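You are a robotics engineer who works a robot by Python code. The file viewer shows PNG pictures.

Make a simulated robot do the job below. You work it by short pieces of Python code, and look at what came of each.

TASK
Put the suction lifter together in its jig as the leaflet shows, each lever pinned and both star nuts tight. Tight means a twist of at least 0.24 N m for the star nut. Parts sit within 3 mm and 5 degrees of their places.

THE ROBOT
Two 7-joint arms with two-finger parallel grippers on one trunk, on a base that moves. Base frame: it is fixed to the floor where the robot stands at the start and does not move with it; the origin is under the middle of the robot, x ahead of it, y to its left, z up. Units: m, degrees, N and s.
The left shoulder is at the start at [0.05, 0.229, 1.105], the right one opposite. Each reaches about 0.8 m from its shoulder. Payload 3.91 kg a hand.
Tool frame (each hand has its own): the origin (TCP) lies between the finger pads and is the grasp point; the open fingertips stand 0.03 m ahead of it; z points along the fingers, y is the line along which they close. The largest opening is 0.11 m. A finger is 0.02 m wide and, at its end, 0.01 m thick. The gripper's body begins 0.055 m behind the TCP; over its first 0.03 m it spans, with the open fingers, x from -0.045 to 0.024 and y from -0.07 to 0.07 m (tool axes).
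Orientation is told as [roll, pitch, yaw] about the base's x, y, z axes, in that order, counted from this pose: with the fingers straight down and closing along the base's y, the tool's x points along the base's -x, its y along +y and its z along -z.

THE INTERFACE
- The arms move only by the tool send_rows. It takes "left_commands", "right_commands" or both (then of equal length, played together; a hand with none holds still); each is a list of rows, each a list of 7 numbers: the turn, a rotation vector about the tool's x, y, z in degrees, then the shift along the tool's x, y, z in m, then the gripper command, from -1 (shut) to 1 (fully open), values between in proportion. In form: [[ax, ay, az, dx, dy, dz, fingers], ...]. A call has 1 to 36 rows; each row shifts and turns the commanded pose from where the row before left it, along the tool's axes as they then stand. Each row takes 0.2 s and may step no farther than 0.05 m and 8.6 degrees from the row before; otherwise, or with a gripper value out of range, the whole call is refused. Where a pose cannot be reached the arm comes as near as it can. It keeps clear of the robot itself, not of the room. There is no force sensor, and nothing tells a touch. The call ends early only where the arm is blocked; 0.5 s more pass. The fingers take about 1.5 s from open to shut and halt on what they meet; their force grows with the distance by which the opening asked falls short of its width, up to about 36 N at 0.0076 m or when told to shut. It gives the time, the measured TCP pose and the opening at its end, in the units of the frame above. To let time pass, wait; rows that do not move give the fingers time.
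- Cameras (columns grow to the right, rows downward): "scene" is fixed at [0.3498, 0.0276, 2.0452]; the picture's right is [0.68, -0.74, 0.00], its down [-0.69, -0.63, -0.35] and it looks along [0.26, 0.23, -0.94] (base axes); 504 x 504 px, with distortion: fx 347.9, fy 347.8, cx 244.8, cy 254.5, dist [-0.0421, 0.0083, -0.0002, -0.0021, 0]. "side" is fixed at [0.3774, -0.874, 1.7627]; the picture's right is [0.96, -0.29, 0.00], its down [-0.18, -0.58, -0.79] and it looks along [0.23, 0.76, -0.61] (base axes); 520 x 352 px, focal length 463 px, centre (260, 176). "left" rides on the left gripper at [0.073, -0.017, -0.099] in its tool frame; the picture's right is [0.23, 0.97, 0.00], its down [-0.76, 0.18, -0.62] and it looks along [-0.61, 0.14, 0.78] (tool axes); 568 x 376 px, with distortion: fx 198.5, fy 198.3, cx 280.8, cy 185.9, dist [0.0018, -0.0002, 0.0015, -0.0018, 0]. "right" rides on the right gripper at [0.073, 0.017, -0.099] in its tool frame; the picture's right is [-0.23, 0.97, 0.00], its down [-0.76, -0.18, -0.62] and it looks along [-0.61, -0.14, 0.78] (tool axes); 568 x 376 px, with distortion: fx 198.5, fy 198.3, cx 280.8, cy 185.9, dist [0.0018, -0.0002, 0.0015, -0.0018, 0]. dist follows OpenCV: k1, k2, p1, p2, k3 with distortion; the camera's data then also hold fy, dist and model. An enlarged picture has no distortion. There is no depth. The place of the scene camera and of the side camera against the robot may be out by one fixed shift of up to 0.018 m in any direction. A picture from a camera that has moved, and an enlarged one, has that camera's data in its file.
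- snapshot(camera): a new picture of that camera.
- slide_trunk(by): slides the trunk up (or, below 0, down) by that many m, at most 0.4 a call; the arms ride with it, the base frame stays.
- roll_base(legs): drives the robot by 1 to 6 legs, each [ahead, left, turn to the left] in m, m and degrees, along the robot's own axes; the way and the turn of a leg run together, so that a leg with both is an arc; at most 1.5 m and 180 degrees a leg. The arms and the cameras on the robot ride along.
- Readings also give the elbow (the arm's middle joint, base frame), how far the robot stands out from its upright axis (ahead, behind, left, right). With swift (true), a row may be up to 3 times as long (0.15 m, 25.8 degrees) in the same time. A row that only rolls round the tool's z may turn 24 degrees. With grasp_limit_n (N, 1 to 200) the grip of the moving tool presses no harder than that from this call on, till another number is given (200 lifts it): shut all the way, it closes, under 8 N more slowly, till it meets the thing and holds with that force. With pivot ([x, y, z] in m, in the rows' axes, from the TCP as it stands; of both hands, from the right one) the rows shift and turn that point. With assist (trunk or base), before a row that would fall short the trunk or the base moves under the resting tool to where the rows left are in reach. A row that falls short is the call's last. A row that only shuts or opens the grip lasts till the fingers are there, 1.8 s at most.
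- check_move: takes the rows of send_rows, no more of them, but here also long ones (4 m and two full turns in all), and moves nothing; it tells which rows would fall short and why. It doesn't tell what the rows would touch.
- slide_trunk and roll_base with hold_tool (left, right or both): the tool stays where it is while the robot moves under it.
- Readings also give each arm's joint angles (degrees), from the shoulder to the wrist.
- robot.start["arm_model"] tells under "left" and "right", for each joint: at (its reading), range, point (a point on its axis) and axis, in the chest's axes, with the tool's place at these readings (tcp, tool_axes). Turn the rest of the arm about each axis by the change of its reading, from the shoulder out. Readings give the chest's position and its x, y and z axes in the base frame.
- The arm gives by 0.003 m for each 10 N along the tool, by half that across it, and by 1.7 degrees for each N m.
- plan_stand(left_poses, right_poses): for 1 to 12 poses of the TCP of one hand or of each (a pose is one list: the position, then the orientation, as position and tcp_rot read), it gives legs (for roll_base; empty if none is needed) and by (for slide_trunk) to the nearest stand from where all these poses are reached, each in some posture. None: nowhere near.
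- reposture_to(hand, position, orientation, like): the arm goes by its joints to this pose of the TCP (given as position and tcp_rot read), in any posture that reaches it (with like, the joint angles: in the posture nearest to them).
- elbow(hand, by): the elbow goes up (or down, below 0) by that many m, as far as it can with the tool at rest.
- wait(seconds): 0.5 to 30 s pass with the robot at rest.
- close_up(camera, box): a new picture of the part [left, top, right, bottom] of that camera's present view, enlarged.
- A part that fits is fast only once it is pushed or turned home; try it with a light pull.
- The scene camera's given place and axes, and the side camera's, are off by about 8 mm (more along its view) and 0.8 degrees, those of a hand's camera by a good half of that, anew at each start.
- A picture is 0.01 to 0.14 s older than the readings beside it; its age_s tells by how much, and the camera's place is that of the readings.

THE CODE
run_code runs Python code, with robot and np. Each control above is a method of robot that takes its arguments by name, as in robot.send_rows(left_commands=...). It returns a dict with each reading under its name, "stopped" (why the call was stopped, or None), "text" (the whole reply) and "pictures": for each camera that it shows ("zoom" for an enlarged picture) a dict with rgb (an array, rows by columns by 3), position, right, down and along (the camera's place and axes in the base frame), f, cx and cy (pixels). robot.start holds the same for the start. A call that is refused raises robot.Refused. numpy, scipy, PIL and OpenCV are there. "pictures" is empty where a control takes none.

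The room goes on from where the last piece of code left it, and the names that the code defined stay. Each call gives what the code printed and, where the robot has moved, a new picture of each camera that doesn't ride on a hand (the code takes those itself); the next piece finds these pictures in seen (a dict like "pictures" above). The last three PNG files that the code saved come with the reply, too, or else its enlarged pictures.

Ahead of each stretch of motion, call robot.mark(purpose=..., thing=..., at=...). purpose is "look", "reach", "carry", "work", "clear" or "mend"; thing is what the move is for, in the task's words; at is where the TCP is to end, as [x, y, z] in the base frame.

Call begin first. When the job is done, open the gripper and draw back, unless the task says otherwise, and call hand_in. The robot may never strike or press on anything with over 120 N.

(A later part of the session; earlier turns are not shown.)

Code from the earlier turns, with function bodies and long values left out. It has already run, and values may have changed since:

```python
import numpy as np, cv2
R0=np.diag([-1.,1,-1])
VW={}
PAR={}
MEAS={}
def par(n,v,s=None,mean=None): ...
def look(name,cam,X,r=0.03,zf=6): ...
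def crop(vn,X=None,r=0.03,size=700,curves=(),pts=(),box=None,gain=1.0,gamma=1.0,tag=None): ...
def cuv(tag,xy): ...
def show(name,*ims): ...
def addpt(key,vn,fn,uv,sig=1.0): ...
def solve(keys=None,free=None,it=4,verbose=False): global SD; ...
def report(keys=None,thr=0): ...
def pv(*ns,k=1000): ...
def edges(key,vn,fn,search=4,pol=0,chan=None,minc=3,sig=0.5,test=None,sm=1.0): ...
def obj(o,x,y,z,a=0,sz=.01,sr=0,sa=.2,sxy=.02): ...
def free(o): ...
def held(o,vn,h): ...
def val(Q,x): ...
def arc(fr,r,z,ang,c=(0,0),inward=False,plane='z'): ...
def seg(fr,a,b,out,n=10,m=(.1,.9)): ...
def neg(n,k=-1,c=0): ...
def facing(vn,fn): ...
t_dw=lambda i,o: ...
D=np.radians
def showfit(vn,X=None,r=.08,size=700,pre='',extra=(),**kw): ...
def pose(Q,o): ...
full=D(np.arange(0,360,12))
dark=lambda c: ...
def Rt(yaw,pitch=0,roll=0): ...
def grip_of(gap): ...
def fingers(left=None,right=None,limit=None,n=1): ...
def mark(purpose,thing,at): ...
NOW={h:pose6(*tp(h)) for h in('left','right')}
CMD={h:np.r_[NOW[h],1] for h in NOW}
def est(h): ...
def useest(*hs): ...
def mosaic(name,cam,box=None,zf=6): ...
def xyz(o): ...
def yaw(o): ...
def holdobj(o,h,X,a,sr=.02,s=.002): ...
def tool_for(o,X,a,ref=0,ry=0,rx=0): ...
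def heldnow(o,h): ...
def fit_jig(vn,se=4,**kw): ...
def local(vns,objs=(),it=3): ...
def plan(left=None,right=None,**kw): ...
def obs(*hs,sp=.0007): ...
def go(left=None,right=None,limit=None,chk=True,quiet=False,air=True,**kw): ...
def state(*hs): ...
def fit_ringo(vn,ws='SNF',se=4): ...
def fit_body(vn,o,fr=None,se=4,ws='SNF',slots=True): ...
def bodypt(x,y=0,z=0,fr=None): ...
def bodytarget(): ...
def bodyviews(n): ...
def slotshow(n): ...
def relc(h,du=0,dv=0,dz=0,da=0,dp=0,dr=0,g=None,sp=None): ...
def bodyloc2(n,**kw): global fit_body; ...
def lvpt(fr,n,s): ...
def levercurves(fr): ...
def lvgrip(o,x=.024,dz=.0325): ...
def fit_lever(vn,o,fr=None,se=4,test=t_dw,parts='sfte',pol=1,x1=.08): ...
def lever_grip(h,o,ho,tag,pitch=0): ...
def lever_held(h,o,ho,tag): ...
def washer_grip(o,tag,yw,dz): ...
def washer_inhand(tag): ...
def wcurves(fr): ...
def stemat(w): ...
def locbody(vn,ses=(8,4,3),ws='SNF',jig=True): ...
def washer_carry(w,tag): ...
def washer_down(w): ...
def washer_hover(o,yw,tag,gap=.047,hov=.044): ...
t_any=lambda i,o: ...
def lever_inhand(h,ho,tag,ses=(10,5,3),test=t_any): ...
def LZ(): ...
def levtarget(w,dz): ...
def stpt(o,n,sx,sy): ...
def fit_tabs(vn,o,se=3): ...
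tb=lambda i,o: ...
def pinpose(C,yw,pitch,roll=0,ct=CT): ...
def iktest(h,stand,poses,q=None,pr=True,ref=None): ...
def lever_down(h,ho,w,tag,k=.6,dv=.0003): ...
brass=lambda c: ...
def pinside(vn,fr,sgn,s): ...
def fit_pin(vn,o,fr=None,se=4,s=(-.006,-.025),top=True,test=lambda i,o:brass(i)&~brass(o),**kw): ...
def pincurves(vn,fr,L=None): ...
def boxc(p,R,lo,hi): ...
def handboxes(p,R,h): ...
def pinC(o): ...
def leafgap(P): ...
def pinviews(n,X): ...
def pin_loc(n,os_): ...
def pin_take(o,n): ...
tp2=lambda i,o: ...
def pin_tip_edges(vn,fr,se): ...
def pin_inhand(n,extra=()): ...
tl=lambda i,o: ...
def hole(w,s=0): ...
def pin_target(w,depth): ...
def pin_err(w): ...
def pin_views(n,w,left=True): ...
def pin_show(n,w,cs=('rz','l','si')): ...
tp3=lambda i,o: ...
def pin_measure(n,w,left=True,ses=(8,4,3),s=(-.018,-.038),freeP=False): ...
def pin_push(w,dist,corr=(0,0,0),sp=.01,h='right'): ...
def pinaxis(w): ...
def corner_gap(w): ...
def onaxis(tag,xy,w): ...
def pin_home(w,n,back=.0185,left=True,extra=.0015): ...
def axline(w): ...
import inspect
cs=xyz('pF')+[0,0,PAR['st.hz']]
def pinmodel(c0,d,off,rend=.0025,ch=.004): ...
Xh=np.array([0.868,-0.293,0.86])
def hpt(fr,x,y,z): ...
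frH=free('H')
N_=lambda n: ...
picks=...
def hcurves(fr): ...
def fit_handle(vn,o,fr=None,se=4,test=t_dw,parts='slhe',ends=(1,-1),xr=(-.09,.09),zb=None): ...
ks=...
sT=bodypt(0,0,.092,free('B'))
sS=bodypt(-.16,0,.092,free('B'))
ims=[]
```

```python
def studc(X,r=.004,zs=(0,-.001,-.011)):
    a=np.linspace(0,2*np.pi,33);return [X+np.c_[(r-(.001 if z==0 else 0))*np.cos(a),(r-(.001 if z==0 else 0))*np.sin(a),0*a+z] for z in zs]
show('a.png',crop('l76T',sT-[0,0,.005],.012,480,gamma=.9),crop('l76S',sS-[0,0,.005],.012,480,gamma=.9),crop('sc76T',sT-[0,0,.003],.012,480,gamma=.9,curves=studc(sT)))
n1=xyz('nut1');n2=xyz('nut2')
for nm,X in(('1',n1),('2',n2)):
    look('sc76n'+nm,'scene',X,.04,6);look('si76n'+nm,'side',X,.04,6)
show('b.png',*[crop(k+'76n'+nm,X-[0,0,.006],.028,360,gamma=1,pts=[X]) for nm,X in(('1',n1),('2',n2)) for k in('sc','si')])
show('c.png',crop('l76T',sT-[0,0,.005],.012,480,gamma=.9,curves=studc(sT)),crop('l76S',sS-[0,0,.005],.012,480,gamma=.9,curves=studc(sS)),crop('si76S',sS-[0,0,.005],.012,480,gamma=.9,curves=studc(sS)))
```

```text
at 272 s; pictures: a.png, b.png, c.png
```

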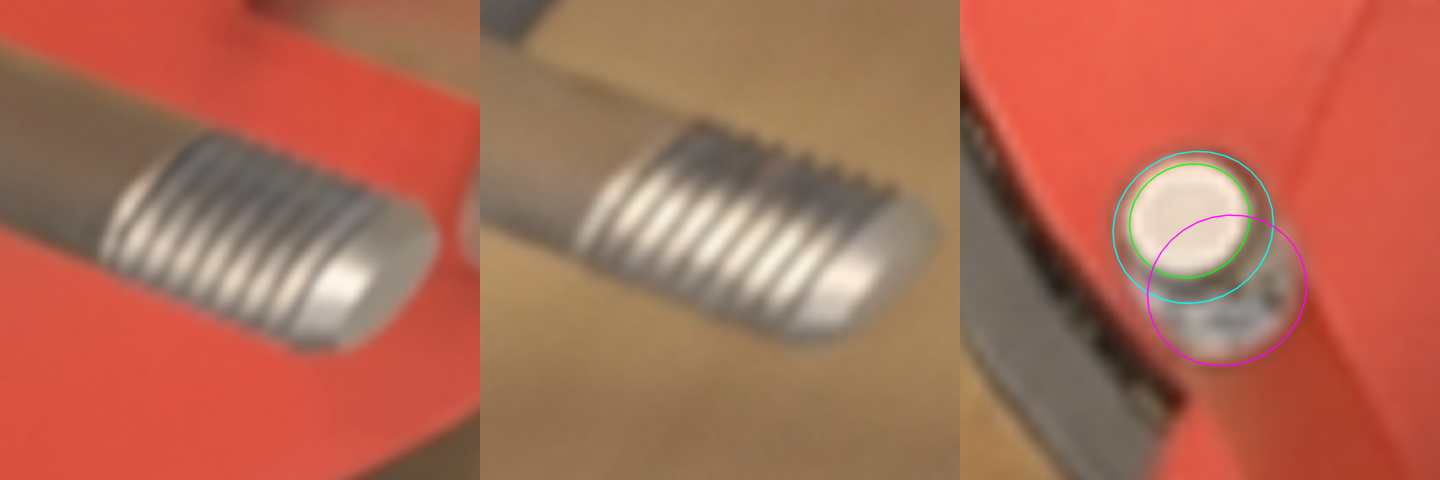

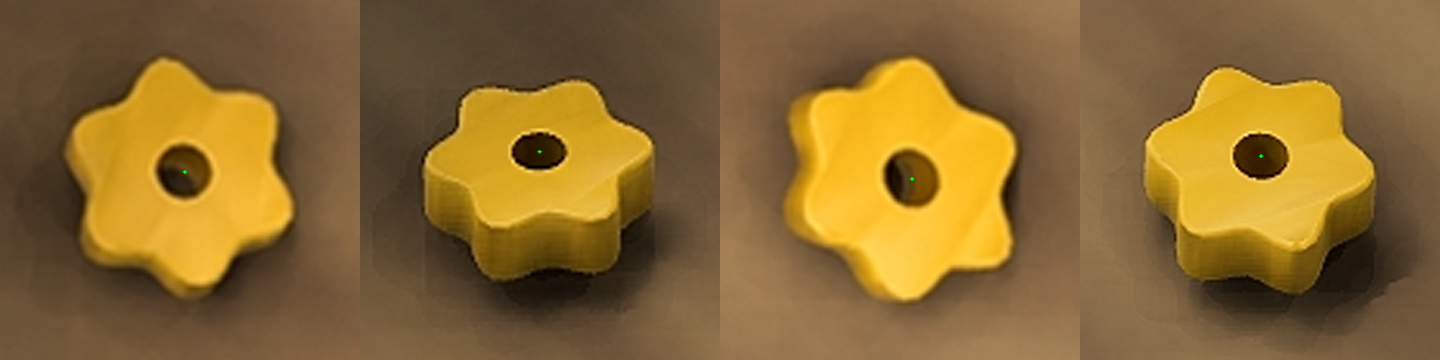

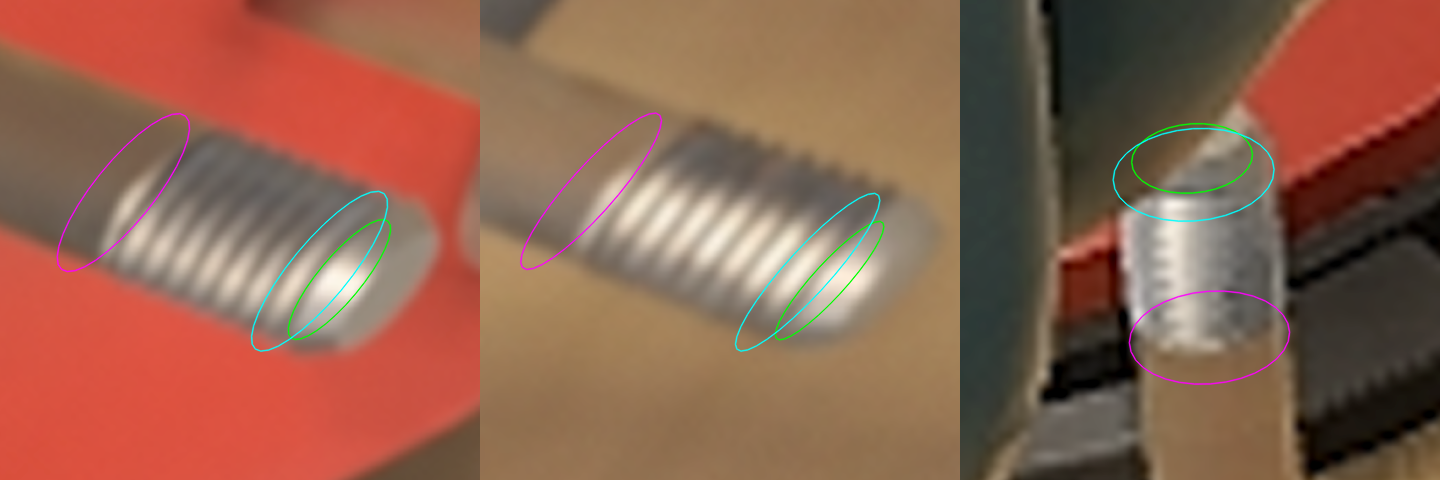

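```python
H0=xyz('H');aH=yaw('H')
mark('clear','pin',(0.714,0.2075,0.93))
fingers(right=grip_of(.018))
mark('reach','handle',(H0[0],H0[1],H0[2]-.006))
wps=[relc('right',.005,0,.012,sp=.06),[.712,.20,.965,0,25,0,grip_of(.03),None],[.71,.10,1.0,-15,5,0,grip_of(.05),None],[.74,-.13,1.0,-55,0,0,grip_of(.06),None],[H0[0],H0[1],.96,aH,0,0,grip_of(.06),None],[H0[0],H0[1],.925,aH,0,0,grip_of(.06),.08]]
X,rows=plan(right=wps)
print(len(X['right']),min(min(leafgap(np.concatenate(handboxes(x[:3],Rt(*x[3:6]),'right')))) for x in X['right'] if x[1]>-.15))
go(right=wps,limit=200)
mosaic('r77','right',None,3)
c,d=pinaxis('F');look('sc77','scene',cs,.04,6)
show('a.png',crop('r77',H0,.12,800,curves=hcurves(frH),gamma=.7),crop('sc77',cs,.035,600,curves=pinmodel(cs,d,.0),gamma=.7))
```

```text
gaps 0.0421 0.0175 t 272.8 None
21 0.05134526694264947
right [ 0.8662 -0.2936  0.9258] [-88.4   0.1  -0.3] err [0.3 0.2 0.8] [-0.2  0.1 -0.3] gap 0.0602 [108, 75, -114, 73, -84, 85, -75] elb [ 0.58 -0.36  1.14]
t 277.6 base [0.259 0.081] 20.0 chest z 1.1182 stopped None
at 278 s; pictures: scene, side, a.png
```

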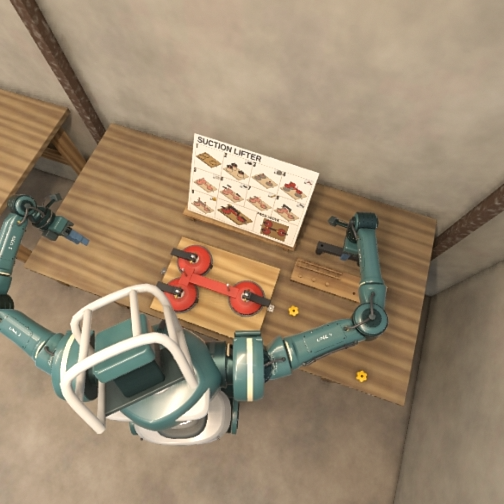

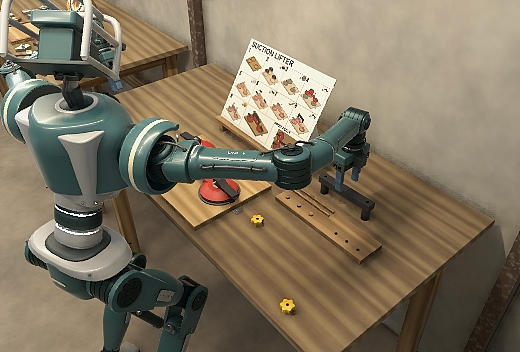

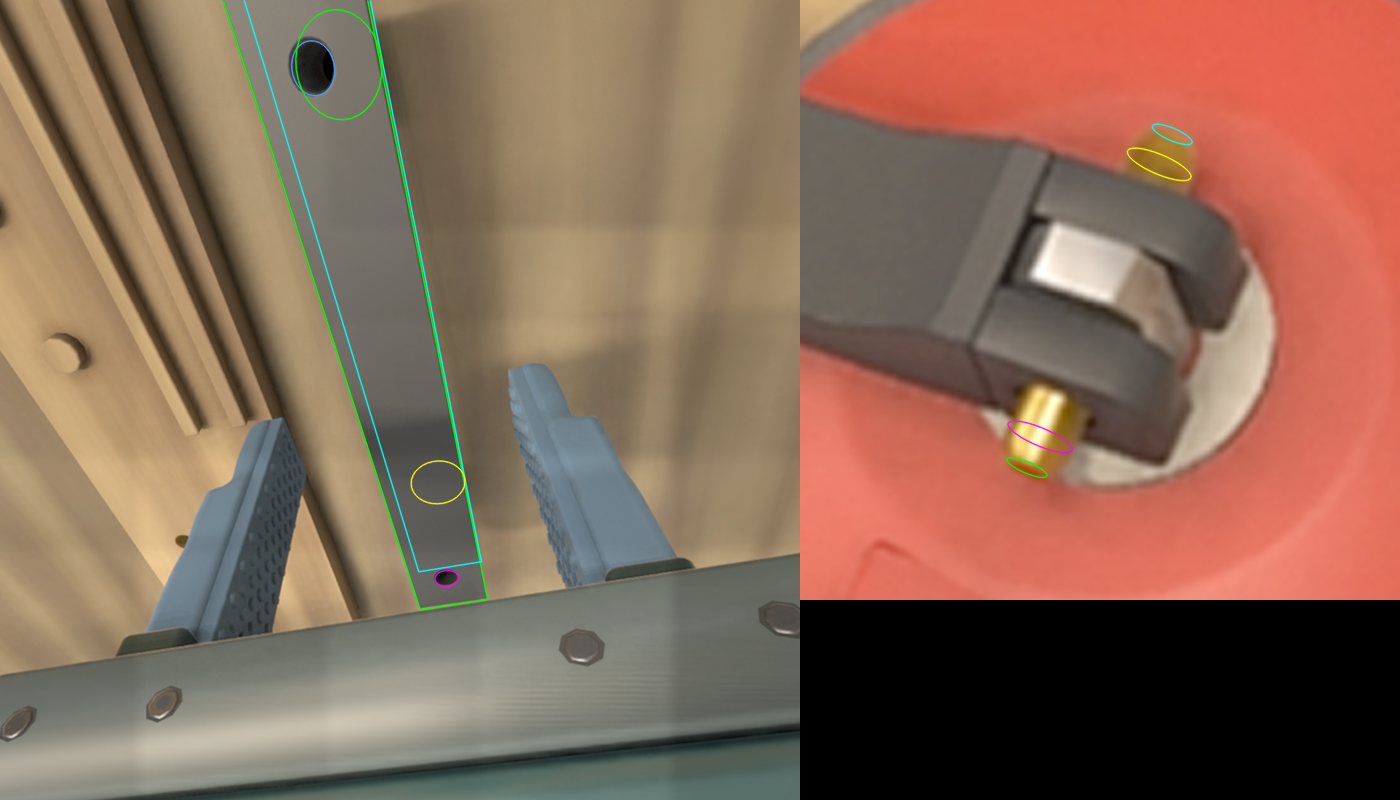

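```python
mosaic('leaf77','scene',[180,125,330,255],6)
sT=bodypt(0,0,.0943,free('B'));sS=bodypt(-.16,0,.0943,free('B'))
ims=[]
for cam,k in(('left','l'),('scene','sc'),('side','si')):
    for nm,X in(('T',sT),('S',sS)):
        look(k+'77'+nm,cam,X-[0,0,.035],.06,6);ims.append(crop(k+'77'+nm,X-[0,0,.005],.012,400,gamma=.8,curves=studc(X),tag=k+nm))
show('b.png',*ims[::2]);show('c.png',*ims[1::2])
from PIL import Image
v=VW['leaf77'];print([ (k,type(x).__name__) for k,x in v.items()])
show('a.png',crop('leaf77',np.array([.875,.09,.96]),.23,1100))
```

```text
[('name', 'str'), ('cam', 'str'), ('rgb', 'ndarray'), ('valid', 'ndarray'), ('f', 'float'), ('cx', 'float64'), ('cy', 'float64'), ('p', 'ndarray'), ('R', 'ndarray'), ('t', 'float'), ('tools', 'dict'), ('gap', 'dict'), ('key', 'dict')]
at 278 s; pictures: b.png, c.png, a.png
```

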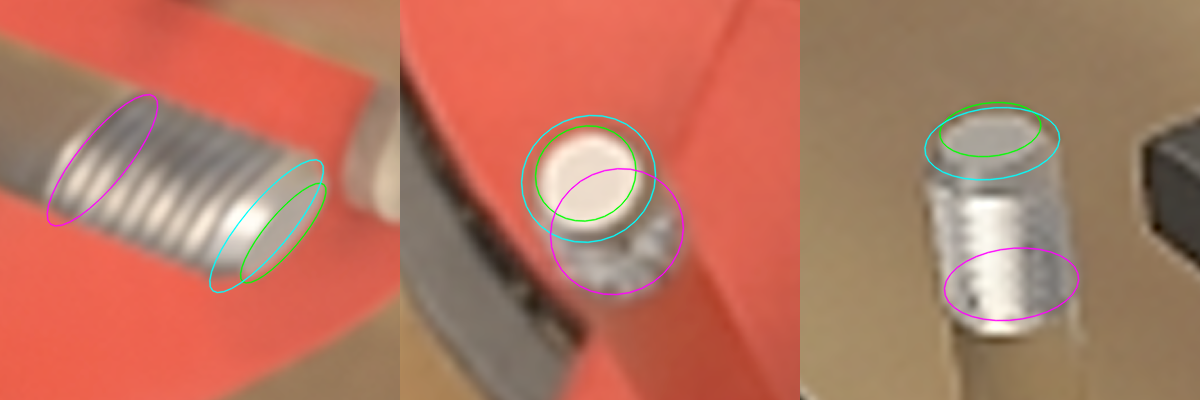

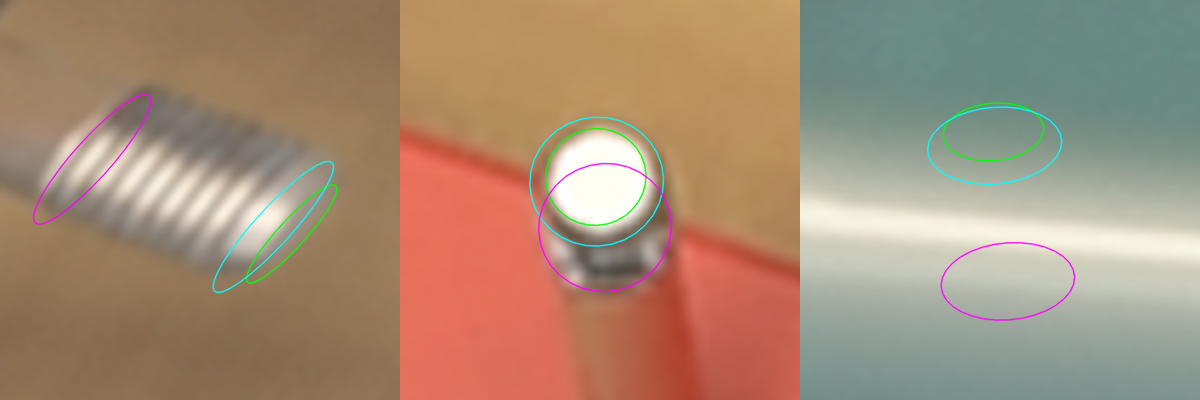

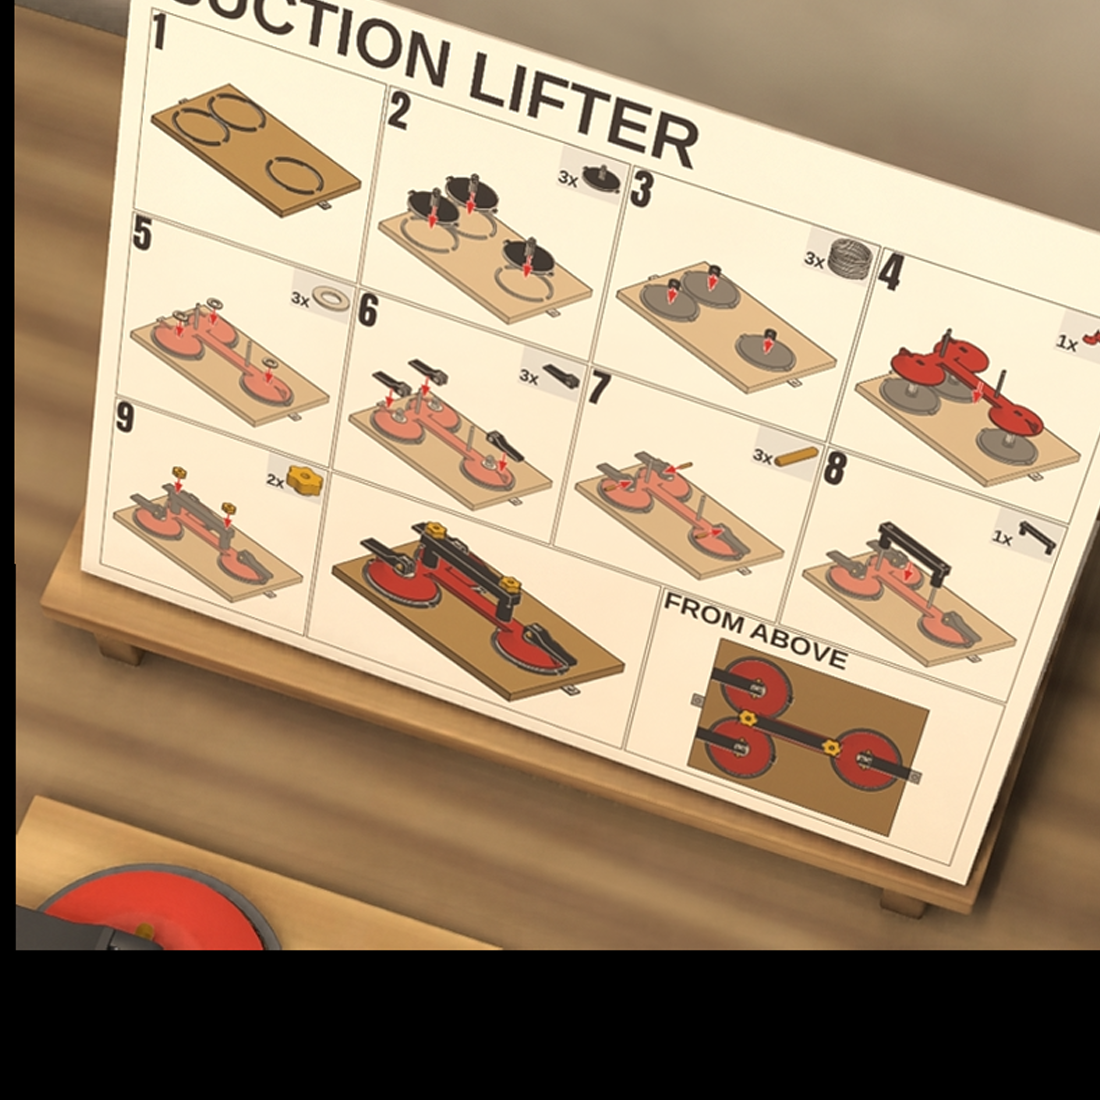

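```python
obj('sT',*sT,sz=.002,sxy=.001);obj('sS',*sS,sz=.002,sxy=.001)
P3=lambda o:(lambda Q:pose(Q,o)[0])
addpt('sc77T:sT','sc77T',P3('sT'),cuv('scT',(587-400,181)),sig=.5);addpt('si77T:sT','si77T',P3('sT'),cuv('siT',(990-800,135)),sig=.5);addpt('l77T:sT','l77T',P3('sT'),cuv('lT',(279,230)),sig=1.5)
addpt('sc77S:sS','sc77S',P3('sS'),cuv('scS',(599-400,180)),sig=.5);addpt('l77S:sS','l77S',P3('sS'),cuv('lS',(288,228)),sig=1.5)
ks=[k for k in MEAS if k.endswith(':sT') or k.endswith(':sS')]
solve(ks,free=lambda n:n.startswith('sT.') or n.startswith('sS.'));report(ks);print(xyz('sT'),xyz('sS'))
for se in(8,4,3):
    fit_handle('r77','H',se=se);local(['r77'])
report([k for k in MEAS if MEAS[k]['v']=='r77']);obs('right');state('right')
H0=xyz('H');aH=yaw('H')
go(right=[[H0[0],H0[1],H0[2]+.015,aH,0,0,grip_of(.05),.1],[H0[0],H0[1],H0[2]-.006,aH,0,0,grip_of(.042),.05]])
fingers(right=-1,limit=200)
mosaic('r78','right',None,3);look('si78','side',H0-[0,0,.02],.12,6);look('sc78','scene',H0-[0,0,.02],.12,6)
state('right')
show('a.png',crop('r78',H0,.12,700,curves=hcurves(frH),gamma=.7),crop('si78',H0,.11,700,curves=hcurves(frH),gamma=.7))
```

```text
sc77T:sT 2 med 0.22 mean -0.12
   si77T:sT 2 med 0.03 mean 0.01
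   l77T:sT 2 med 0.61 mean 0.19
   sc77S:sS 2 med 0.08 mean -0.05
   l77S:sS 2 med 0.41 mean 0.11
[0.6    0.2078 0.9382] [0.5995 0.0478 0.9378]
   r77:H:s1 15 med 0.43 mean 0.33
   r77:H:s-1 36 med 0.46 mean 0.36
   r77:H:h1 30 med 0.17 mean 0.16
   r77:H:h-1 25 med 0.86 mean -0.92
   r77:H:e1 4 med 0.15 mean 0.16
right [ 0.8664 -0.2935  0.9265] [-88.4   0.1  -0.1] err [0.2 0.1 0.4] [-0.2  0.2 -0.1] gap 0.0602 [108, 75, -114, 73, -84, 85, -75] elb [ 0.58 -0.36  1.14]
t 277.6 base [0.259 0.081] 20.0 chest z 1.1182 stopped None
right [ 0.867  -0.2939  0.8744] [-88.4   0.1  -0.3] err [ 1.1 -0.1 -0.1] [-0.2  0.1 -0.3] gap 0.0423 [101, 74, -115, 72, -82, 77, -76] elb [ 0.58 -0.36  1.13]
t 279.1 base [0.259 0.081] 20.0 chest z 1.1182 stopped None
gaps 0.0421 0.0274 t 279.9 None
right [ 0.8667 -0.294   0.8745] [-88.4   0.1  -0.2] err [ 0.5 -0.2  0. ] [-0.1  0.1 -0.1] gap 0.0274 [101, 74, -115, 72, -82, 77, -76] elb [ 0.58 -0.35  1.13]
t 279.9 base [0.259 0.081] 20.0 chest z 1.1182 stopped None
at 280 s; pictures: scene, side, a.png
```

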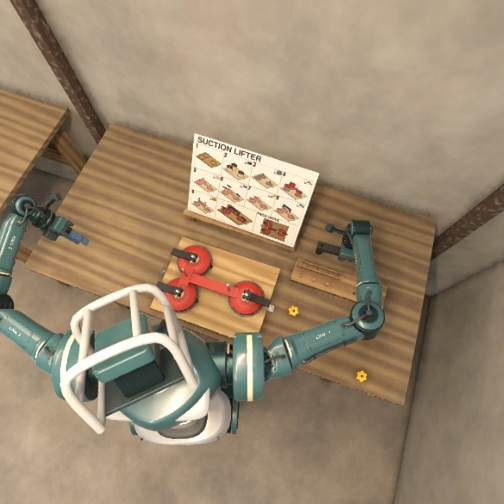

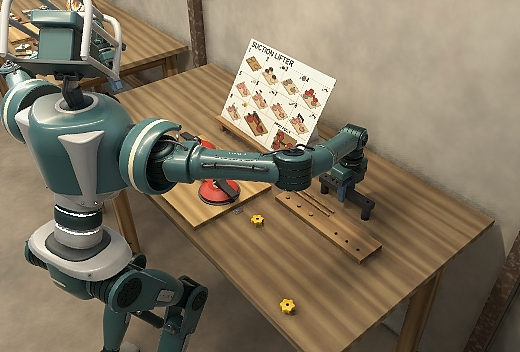

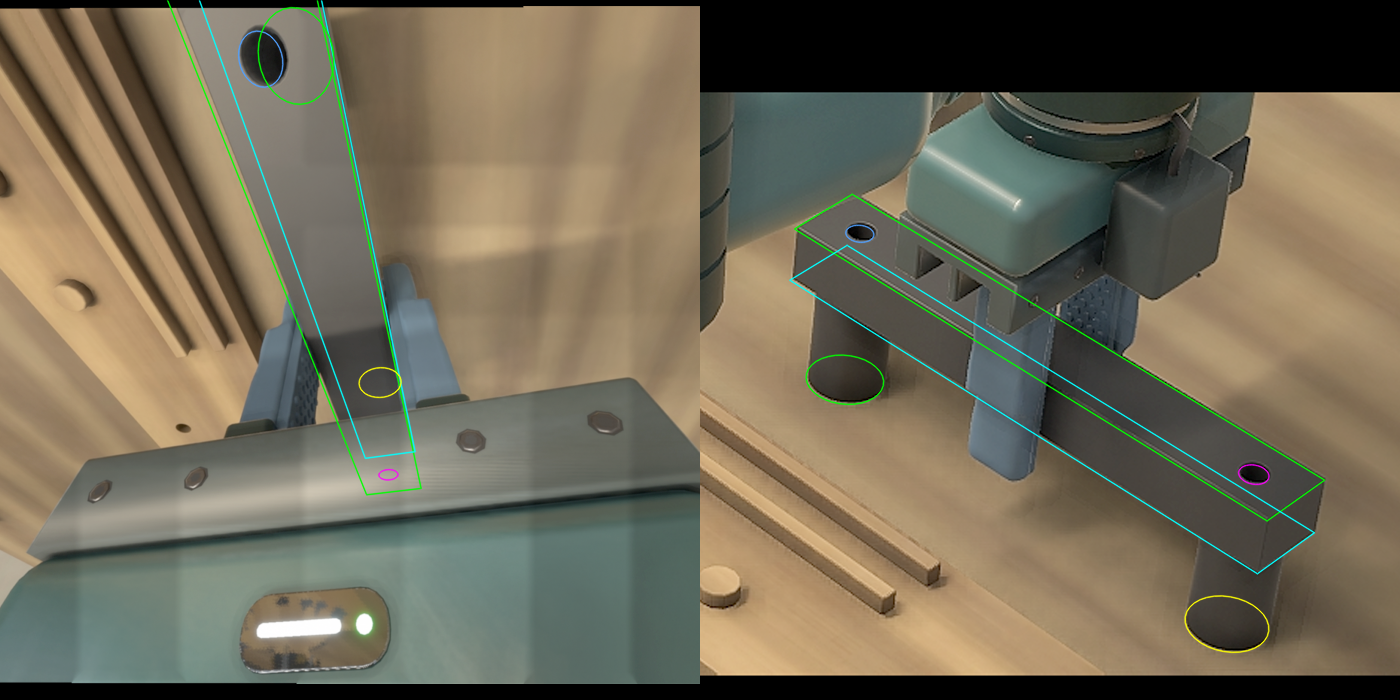

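```python
holdobj('hH','right',xyz('H'),yaw('H'),sr=.01,s=.001)
vs=['r78','si78','sc78']
for se in(8,4,3):
    for vn in vs: fit_handle(vn,'hH',held('hH',vn,'right'),se=se)
    local(vs,['hH'])
report([k for k in MEAS if MEAS[k]['v'] in vs],.4);useest('right');print(heldnow('hH','right'));pv('hH.x','hH.y','hH.z');print(np.degrees([PAR['hH.'+k] for k in('a','rx','ry')]))
mid=(xyz('sT')+xyz('sS'))/2;dS=xyz('sS')-xyz('sT');aS=np.degrees(np.arctan2(dS[1],dS[0]));print(mid,aS,np.linalg.norm(dS))
def Htool(zb): return tool_for('hH',[mid[0],mid[1],zb+PAR['h.h']],aS,ref=-90)
tg=Htool(.938+.007);print(tg)
mark('carry','handle',Htool(.8645)[:3])
c0=CMD['right']
wps=[relc('right',0,0,.025,sp=.08),[.83,-.29,.96,-88.5,0,0,None,None],[.68,-.17,1.015,-89,0,0,None,None],[.605,.07,1.02,-90,0,0,None,None],[*tg[:2],1.015,*tg[3:],None,.1],[*tg,None,.04]]
go(right=wps)
def hviews(n):
    X=np.r_[mid[:2],.95]
    mosaic('r%d'%n,'right',None,3);look('l%d'%n,'left',X,.13,6);look('si%d'%n,'side',X,.13,6);look('sc%d'%n,'scene',X,.13,6)
hviews(79)
X=np.r_[mid[:2],.95]
def hshow(n):
    C=lambda vn:hcurves(held('hH',vn,'right'))+studc(xyz('sT'))+studc(xyz('sS'))
    show('a.png',crop('r%d'%n,box=None,size=700,curves=C('r%d'%n),gamma=.7),crop('l%d'%n,X,.12,700,curves=C('l%d'%n),gamma=.7))
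    show('b.png',crop('si%d'%n,X,.12,700,curves=C('si%d'%n),gamma=.7),crop('sc%d'%n,X,.12,700,curves=C('sc%d'%n),gamma=.7))
hshow(79)
```

```text
r78:hH:h-1 24 med 1.26 mean -1.46
[  0.867   -0.2935   0.8805 -88.3247  -0.0207  -0.2051]
hH.x=-0.14(0.03) hH.y=-0.39(0.07) hH.z=4.48(0.20)
[ 0.121  -0.0993 -0.1564]
[0.5998 0.1278 0.938 ] -90.18240230496481 0.16003534116519308
[  0.6002   0.1277   1.0022 -90.3032   0.1566   0.099 ]
right [0.5997 0.1269 1.002 ] [-90.    0.1   0.1] err [-0.5 -0.8 -0.2] [ 0.3 -0.1 -0. ] gap 0.0274 [119, 30, -105, 121, -68, 78, 16] elb [ 0.66 -0.16  1.25]
t 284.6 base [0.259 0.081] 20.0 chest z 1.1159 stopped None
at 285 s; pictures: scene, side, a.png, b.png
```

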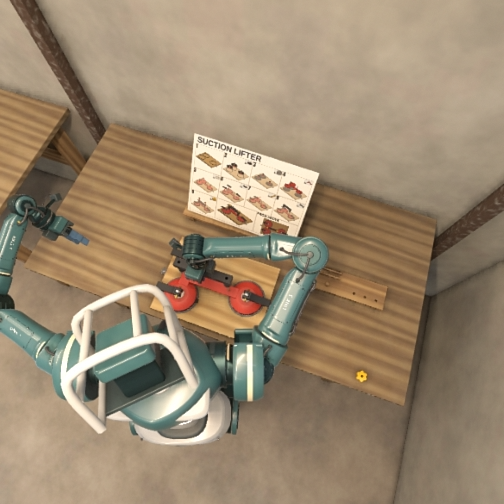

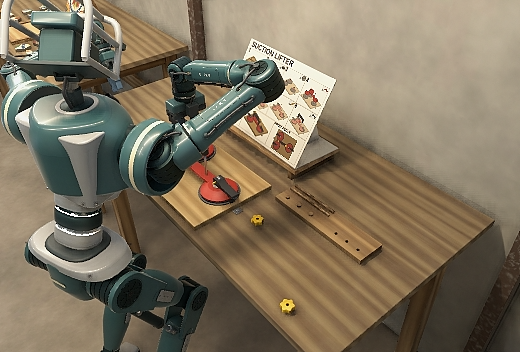

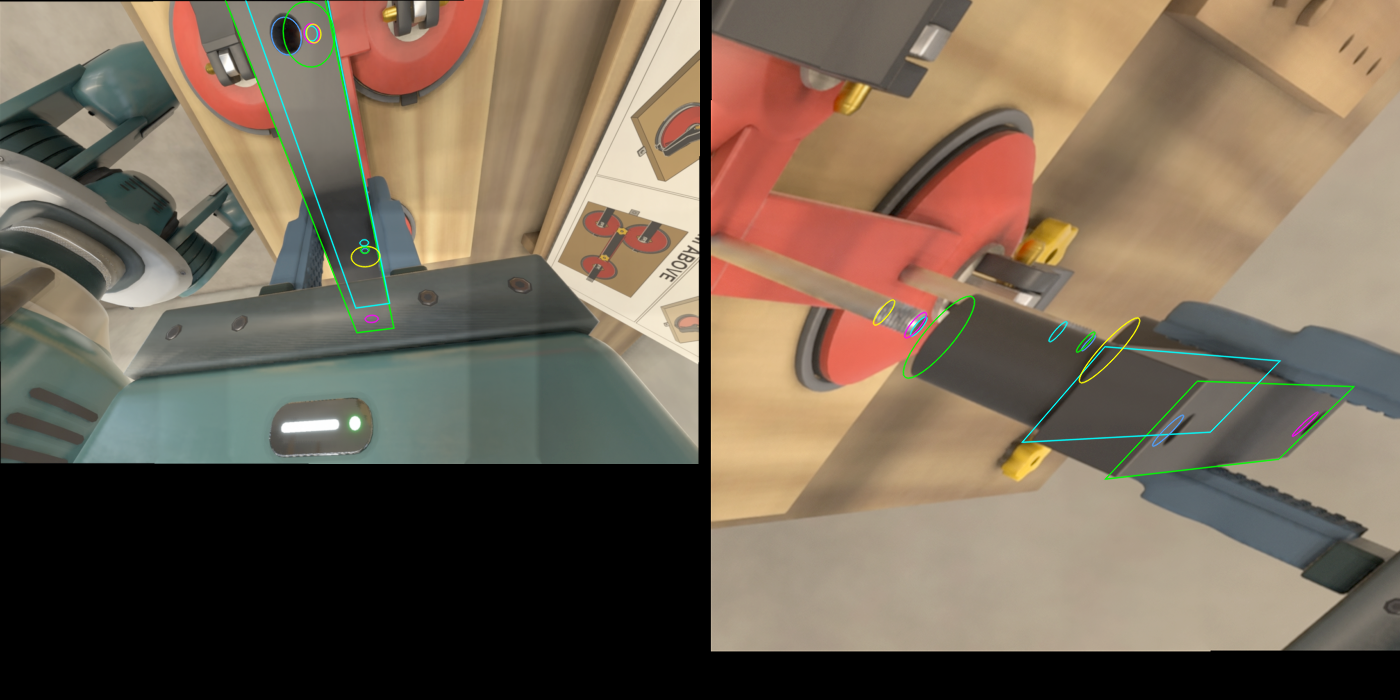

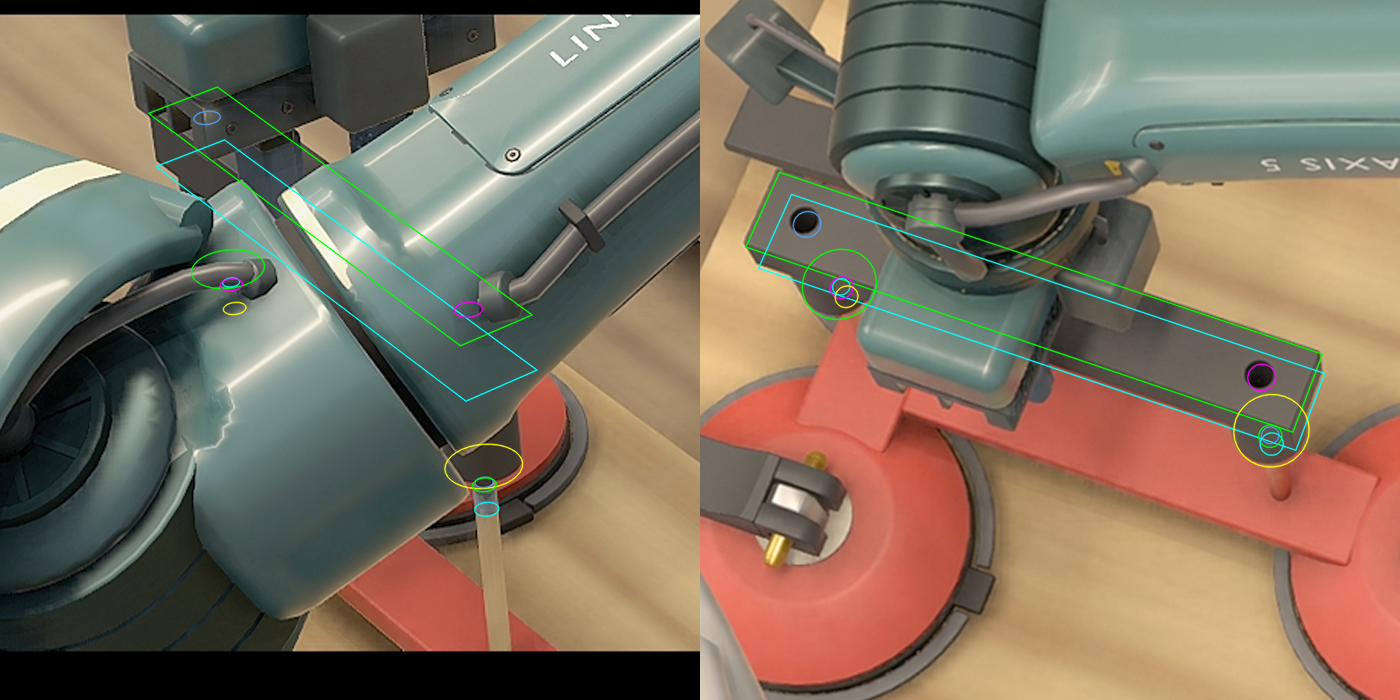

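```python
t_h=lambda i,o:dark(i)&(o[:,0]>i[:,0]+20)&(o[:,0]>o[:,2]*1.12)
def hmeasure(n,ses=(8,4,3),freeH=True):
    vs=[k+str(n) for k in('r','l','si','sc')]
    for se in ses:
        for vn in vs:
            fit_handle(vn,'hH',held('hH',vn,'right'),se=se,test=t_h,parts='slhe' if vn[0]=='s' else('sle' if vn[0]=='l' else 'se'))
        for vn in vs[:2]:
            fit_body(vn,'B',se=se,slots=False);fit_ringo(vn,se=se);fit_jig(vn,se)
        local(vs,['hH'] if freeH else[])
    report([k for k in MEAS if MEAS[k]['v'] in vs and ':hH' in k]);useest('right');state('right');return herr()
def herr():
    p,R=est('right');R=R@R0;q,S=pose(PAR,'hH');P=p+R@q;M=R@S;out=[]
    for s,o in((-1,'sT'),(1,'sS')):
        b=P+M@[s*PAR['h.s'],0,-PAR['h.h']];e=b-xyz(o);out.append(e);print(o,'leg-stud mm',np.round(e*1e3,2))
    print('handle',np.round(heldnow('hH','right'),4),'in hand',np.round(q*1e3,2));return np.array(out)
e=hmeasure(79)
show('a.png',showfit('l79',X,.12,700),showfit('sc79',X,.12,700));show('b.png',showfit('si79',xyz('sS'),.03,600),showfit('r79',None,.12,800))
```

```text
r79:hH:s1 16 med 0.55 mean 0.63
   r79:hH:s-1 13 med 0.81 mean 0.74
   l79:hH:s-1 19 med 0.25 mean 0.14
   l79:hH:e1 6 med 0.22 mean -0.24
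   l79:hH:l1 10 med 0.10 mean 0.06
   l79:hH:l-1 19 med 0.22 mean 0.07
   si79:hH:s1 4 med 0.38 mean -0.20
   si79:hH:s-1 3 med 0.58 mean 0.00
   si79:hH:l1 14 med 0.32 mean 0.41
   sc79:hH:s1 14 med 0.27 mean 0.42
   sc79:hH:s-1 15 med 0.25 mean -0.22
   sc79:hH:e1 6 med 0.34 mean -0.69
   sc79:hH:h1 30 med 0.30 mean -0.29
   sc79:hH:l1 20 med 0.19 mean 0.10
   sc79:hH:e-1 8 med 0.12 mean -0.12
   sc79:hH:h-1 30 med 0.15 mean -0.16
   sc79:hH:l-1 13 med 0.42 mean 0.38
right [0.6002 0.1277 1.0025] [-90.   0.   0.] err [0.4 0.4 0.4] [ 0.2 -0.1 -0.1] gap 0.0274 [119, 30, -105, 121, -68, 78, 16] elb [ 0.66 -0.16  1.25]
t 284.6 base [0.259 0.081] 20.0 chest z 1.1159 stopped None
sT leg-stud mm [-0.55  0.11  7.69]
sS leg-stud mm [0.25 0.12 8.27]
handle [  0.5999   0.128    1.0077 -89.8962  -0.0831  -0.2527] in hand [-0.29 -0.29  5.16]
at 285 s; pictures: a.png, b.png
```

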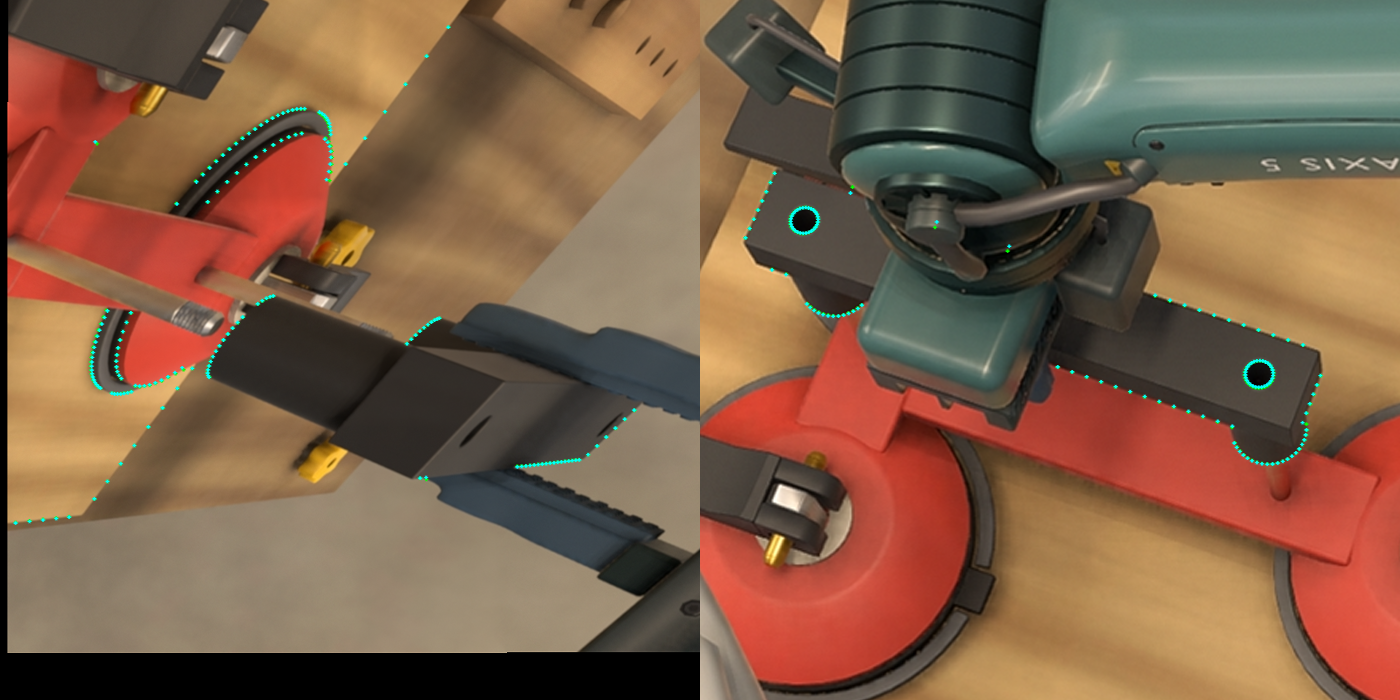

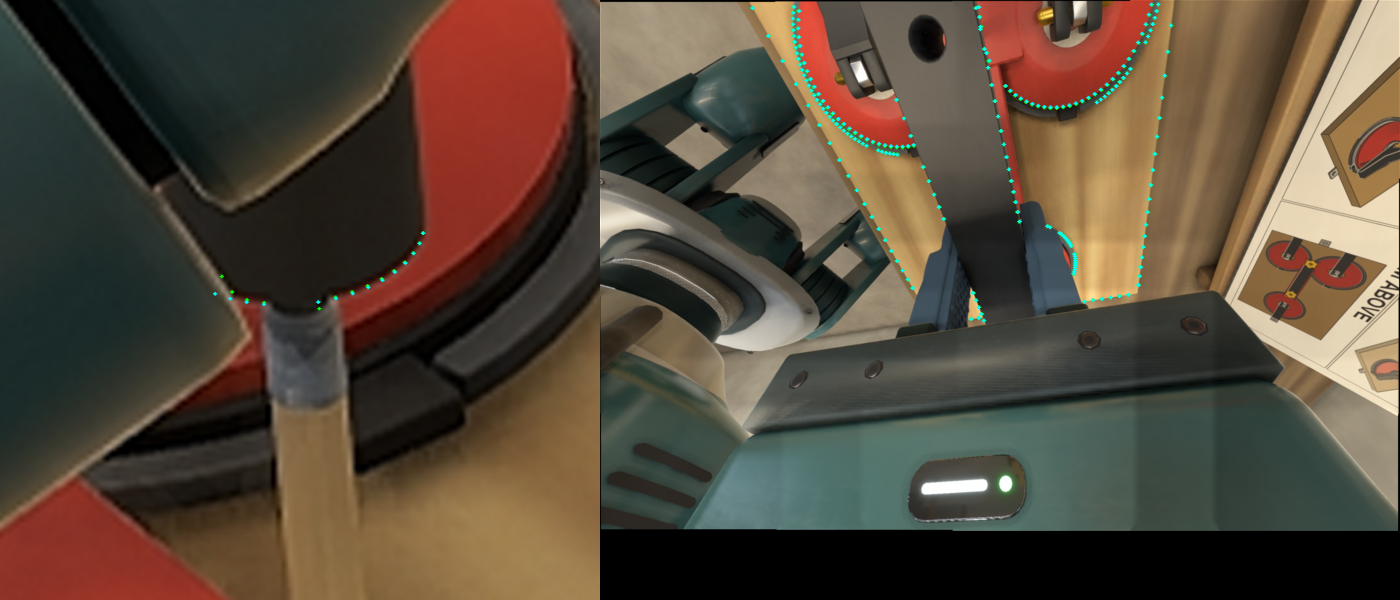

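```python
go(right=[relc('right',.0002,0,-.004,-.2,sp=.02),relc('right',.0002,0,-.014,-.2,sp=.015)],blend=1,air=False,quiet=True)
hviews(80);e=hmeasure(80)
show('a.png',showfit('l80',X,.12,700),showfit('sc80',X,.12,700))
```

```text
r80:hH:s1 16 med 0.60 mean 0.72
   r80:hH:s-1 13 med 0.66 mean 0.66
   l80:hH:s-1 17 med 0.15 mean -0.04
   l80:hH:e1 6 med 0.27 mean -0.21
   l80:hH:l1 9 med 0.05 mean -0.01
   l80:hH:l-1 18 med 0.15 mean 0.06
   si80:hH:e1 4 med 0.90 mean -0.07
   si80:hH:l1 6 med 0.37 mean -0.20
   sc80:hH:s1 18 med 0.35 mean 0.48
   sc80:hH:s-1 15 med 0.14 mean -0.11
   sc80:hH:e1 6 med 0.35 mean -0.68
   sc80:hH:h1 30 med 0.39 mean -0.29
   sc80:hH:l1 17 med 0.16 mean 0.12
   sc80:hH:e-1 8 med 0.08 mean -0.07
   sc80:hH:h-1 30 med 0.12 mean -0.16
   sc80:hH:l-1 13 med 0.49 mean 0.32
   si80:hH:h-1 5 med 3.85 mean 3.00
right [0.601  0.1275 0.9888] [-90.3   0.1  -0.2] err [1.1 0.2 0.8] [ 0.2 -0.1 -0.3] gap 0.0274 [118, 30, -106, 122, -70, 77, 16] elb [ 0.67 -0.16  1.24]
t 286.1 base [0.259 0.081] 20.0 chest z 1.1159 stopped None
sT leg-stud mm [ 0.4   0.   -5.85]
sS leg-stud mm [ 0.58  0.02 -5.33]
handle [  0.6008   0.1279   0.9941 -90.1185  -0.0657  -0.5082] in hand [-0.38 -0.24  5.26]
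at 286 s; pictures: scene, side, a.png
```

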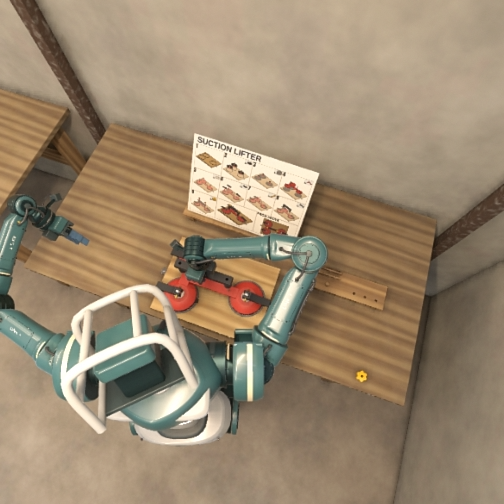

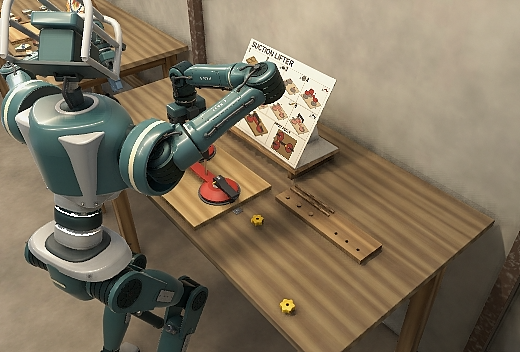

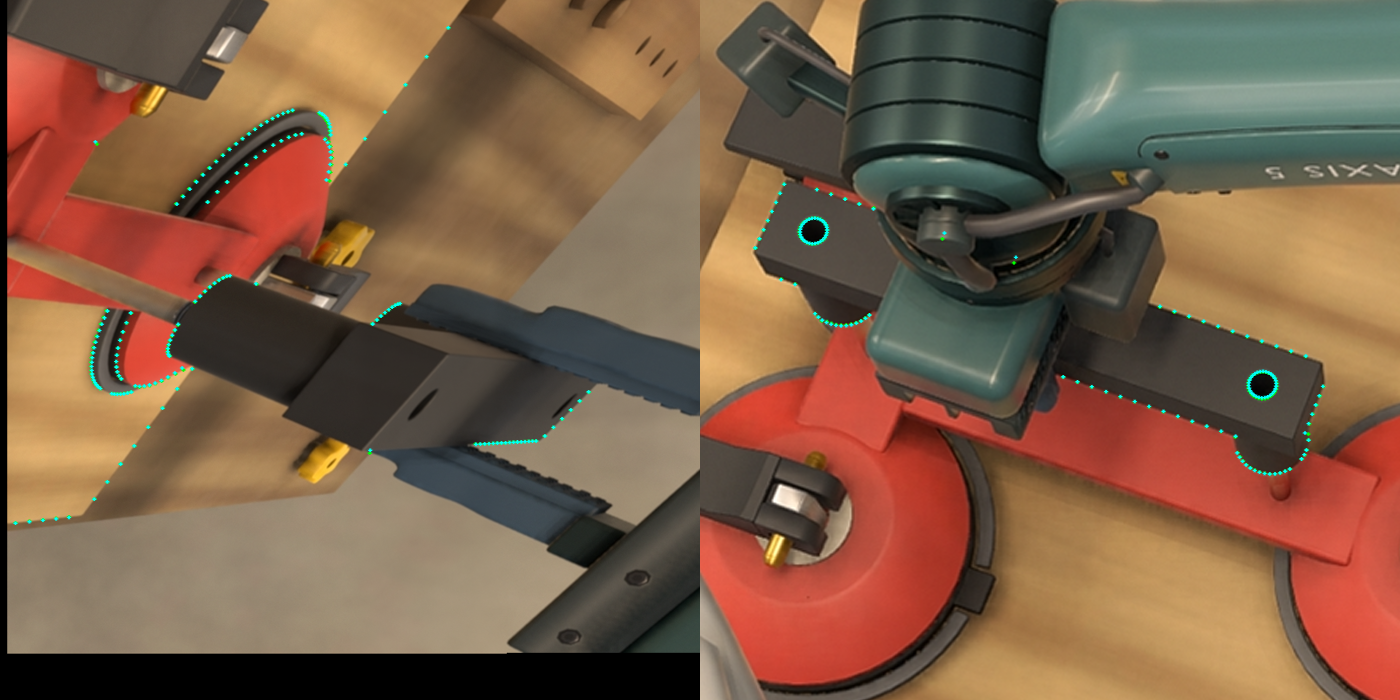

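```python
go(right=[relc('right',-.0006,0,-.008,sp=.025),relc('right',-.0006,0,-.04,sp=.04)],blend=1,air=False,quiet=True)
state('right')
if NOW['right'][2]-CMD['right'][2]<.003:
    zb=heldnow('hH','right')[2]-PAR['h.h'];print('leg bottom',zb)
    dz=-(zb-.8645)
    go(right=[relc('right',0,0,dz+.005,sp=.04),relc('right',0,0,dz-.0005,sp=.012)],blend=1,air=False,quiet=True)
X=np.r_[mid[:2],.9]
def hviews(n):
    mosaic('r%d'%n,'right',None,3);look('l%d'%n,'left',X,.13,6);look('si%d'%n,'side',X,.13,6);look('sc%d'%n,'scene',X,.13,6)
hviews(81);e=hmeasure(81)
show('a.png',showfit('l81',X,.12,700),showfit('sc81',X,.12,700));show('b.png',crop('si81',X,.12,700),crop('r81',size=800))
```

```text
right [0.6007 0.1267 0.9484] [-90.3   0.   -0.1] err [ 1.3 -0.5  0.3] [ 0.2 -0.1 -0.2] gap 0.0274 [114, 29, -110, 123, -76, 72, 18] elb [ 0.67 -0.15  1.22]
t 287.8 base [0.259 0.081] 20.0 chest z 1.1154 stopped None
leg bottom 0.8919375947074945
   r81:hH:s1 14 med 0.71 mean 0.81
   r81:hH:s-1 17 med 0.59 mean 0.71
   l81:hH:s1 4 med 1.71 mean 1.60
   l81:hH:s-1 17 med 0.13 mean -0.11
   l81:hH:e1 5 med 0.23 mean -0.05
   l81:hH:l-1 17 med 0.79 mean 0.48
   si81:hH:s1 3 med 0.25 mean 0.26
   si81:hH:s-1 5 med 0.06 mean -0.04
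   si81:hH:e1 3 med 0.13 mean 0.15
   si81:hH:l1 21 med 0.26 mean 0.15
   sc81:hH:s1 17 med 0.25 mean -0.04
   sc81:hH:s-1 15 med 0.22 mean -0.01
   sc81:hH:l1 10 med 0.18 mean 0.15
   sc81:hH:e-1 7 med 0.18 mean -0.21
   sc81:hH:h1 3 med 1.22 mean -1.22
right [0.5998 0.1278 0.9208] [-90.6   0.    0. ] err [0.5 0.5 0.7] [-0.1 -0.1 -0.1] gap 0.0274 [111, 28, -112, 123, -80, 70, 20] elb [ 0.68 -0.15  1.21]
t 289.5 base [0.259 0.081] 20.0 chest z 1.1154 stopped None
sT leg-stud mm [ -0.31  -0.16 -73.8 ]
sS leg-stud mm [ -0.8   -0.14 -73.23]
handle [  0.5997   0.1277   0.9262 -90.3567  -0.0802  -0.4384] in hand [ 0.03 -0.13  5.35]
at 290 s; pictures: scene, side, a.png, b.png
```

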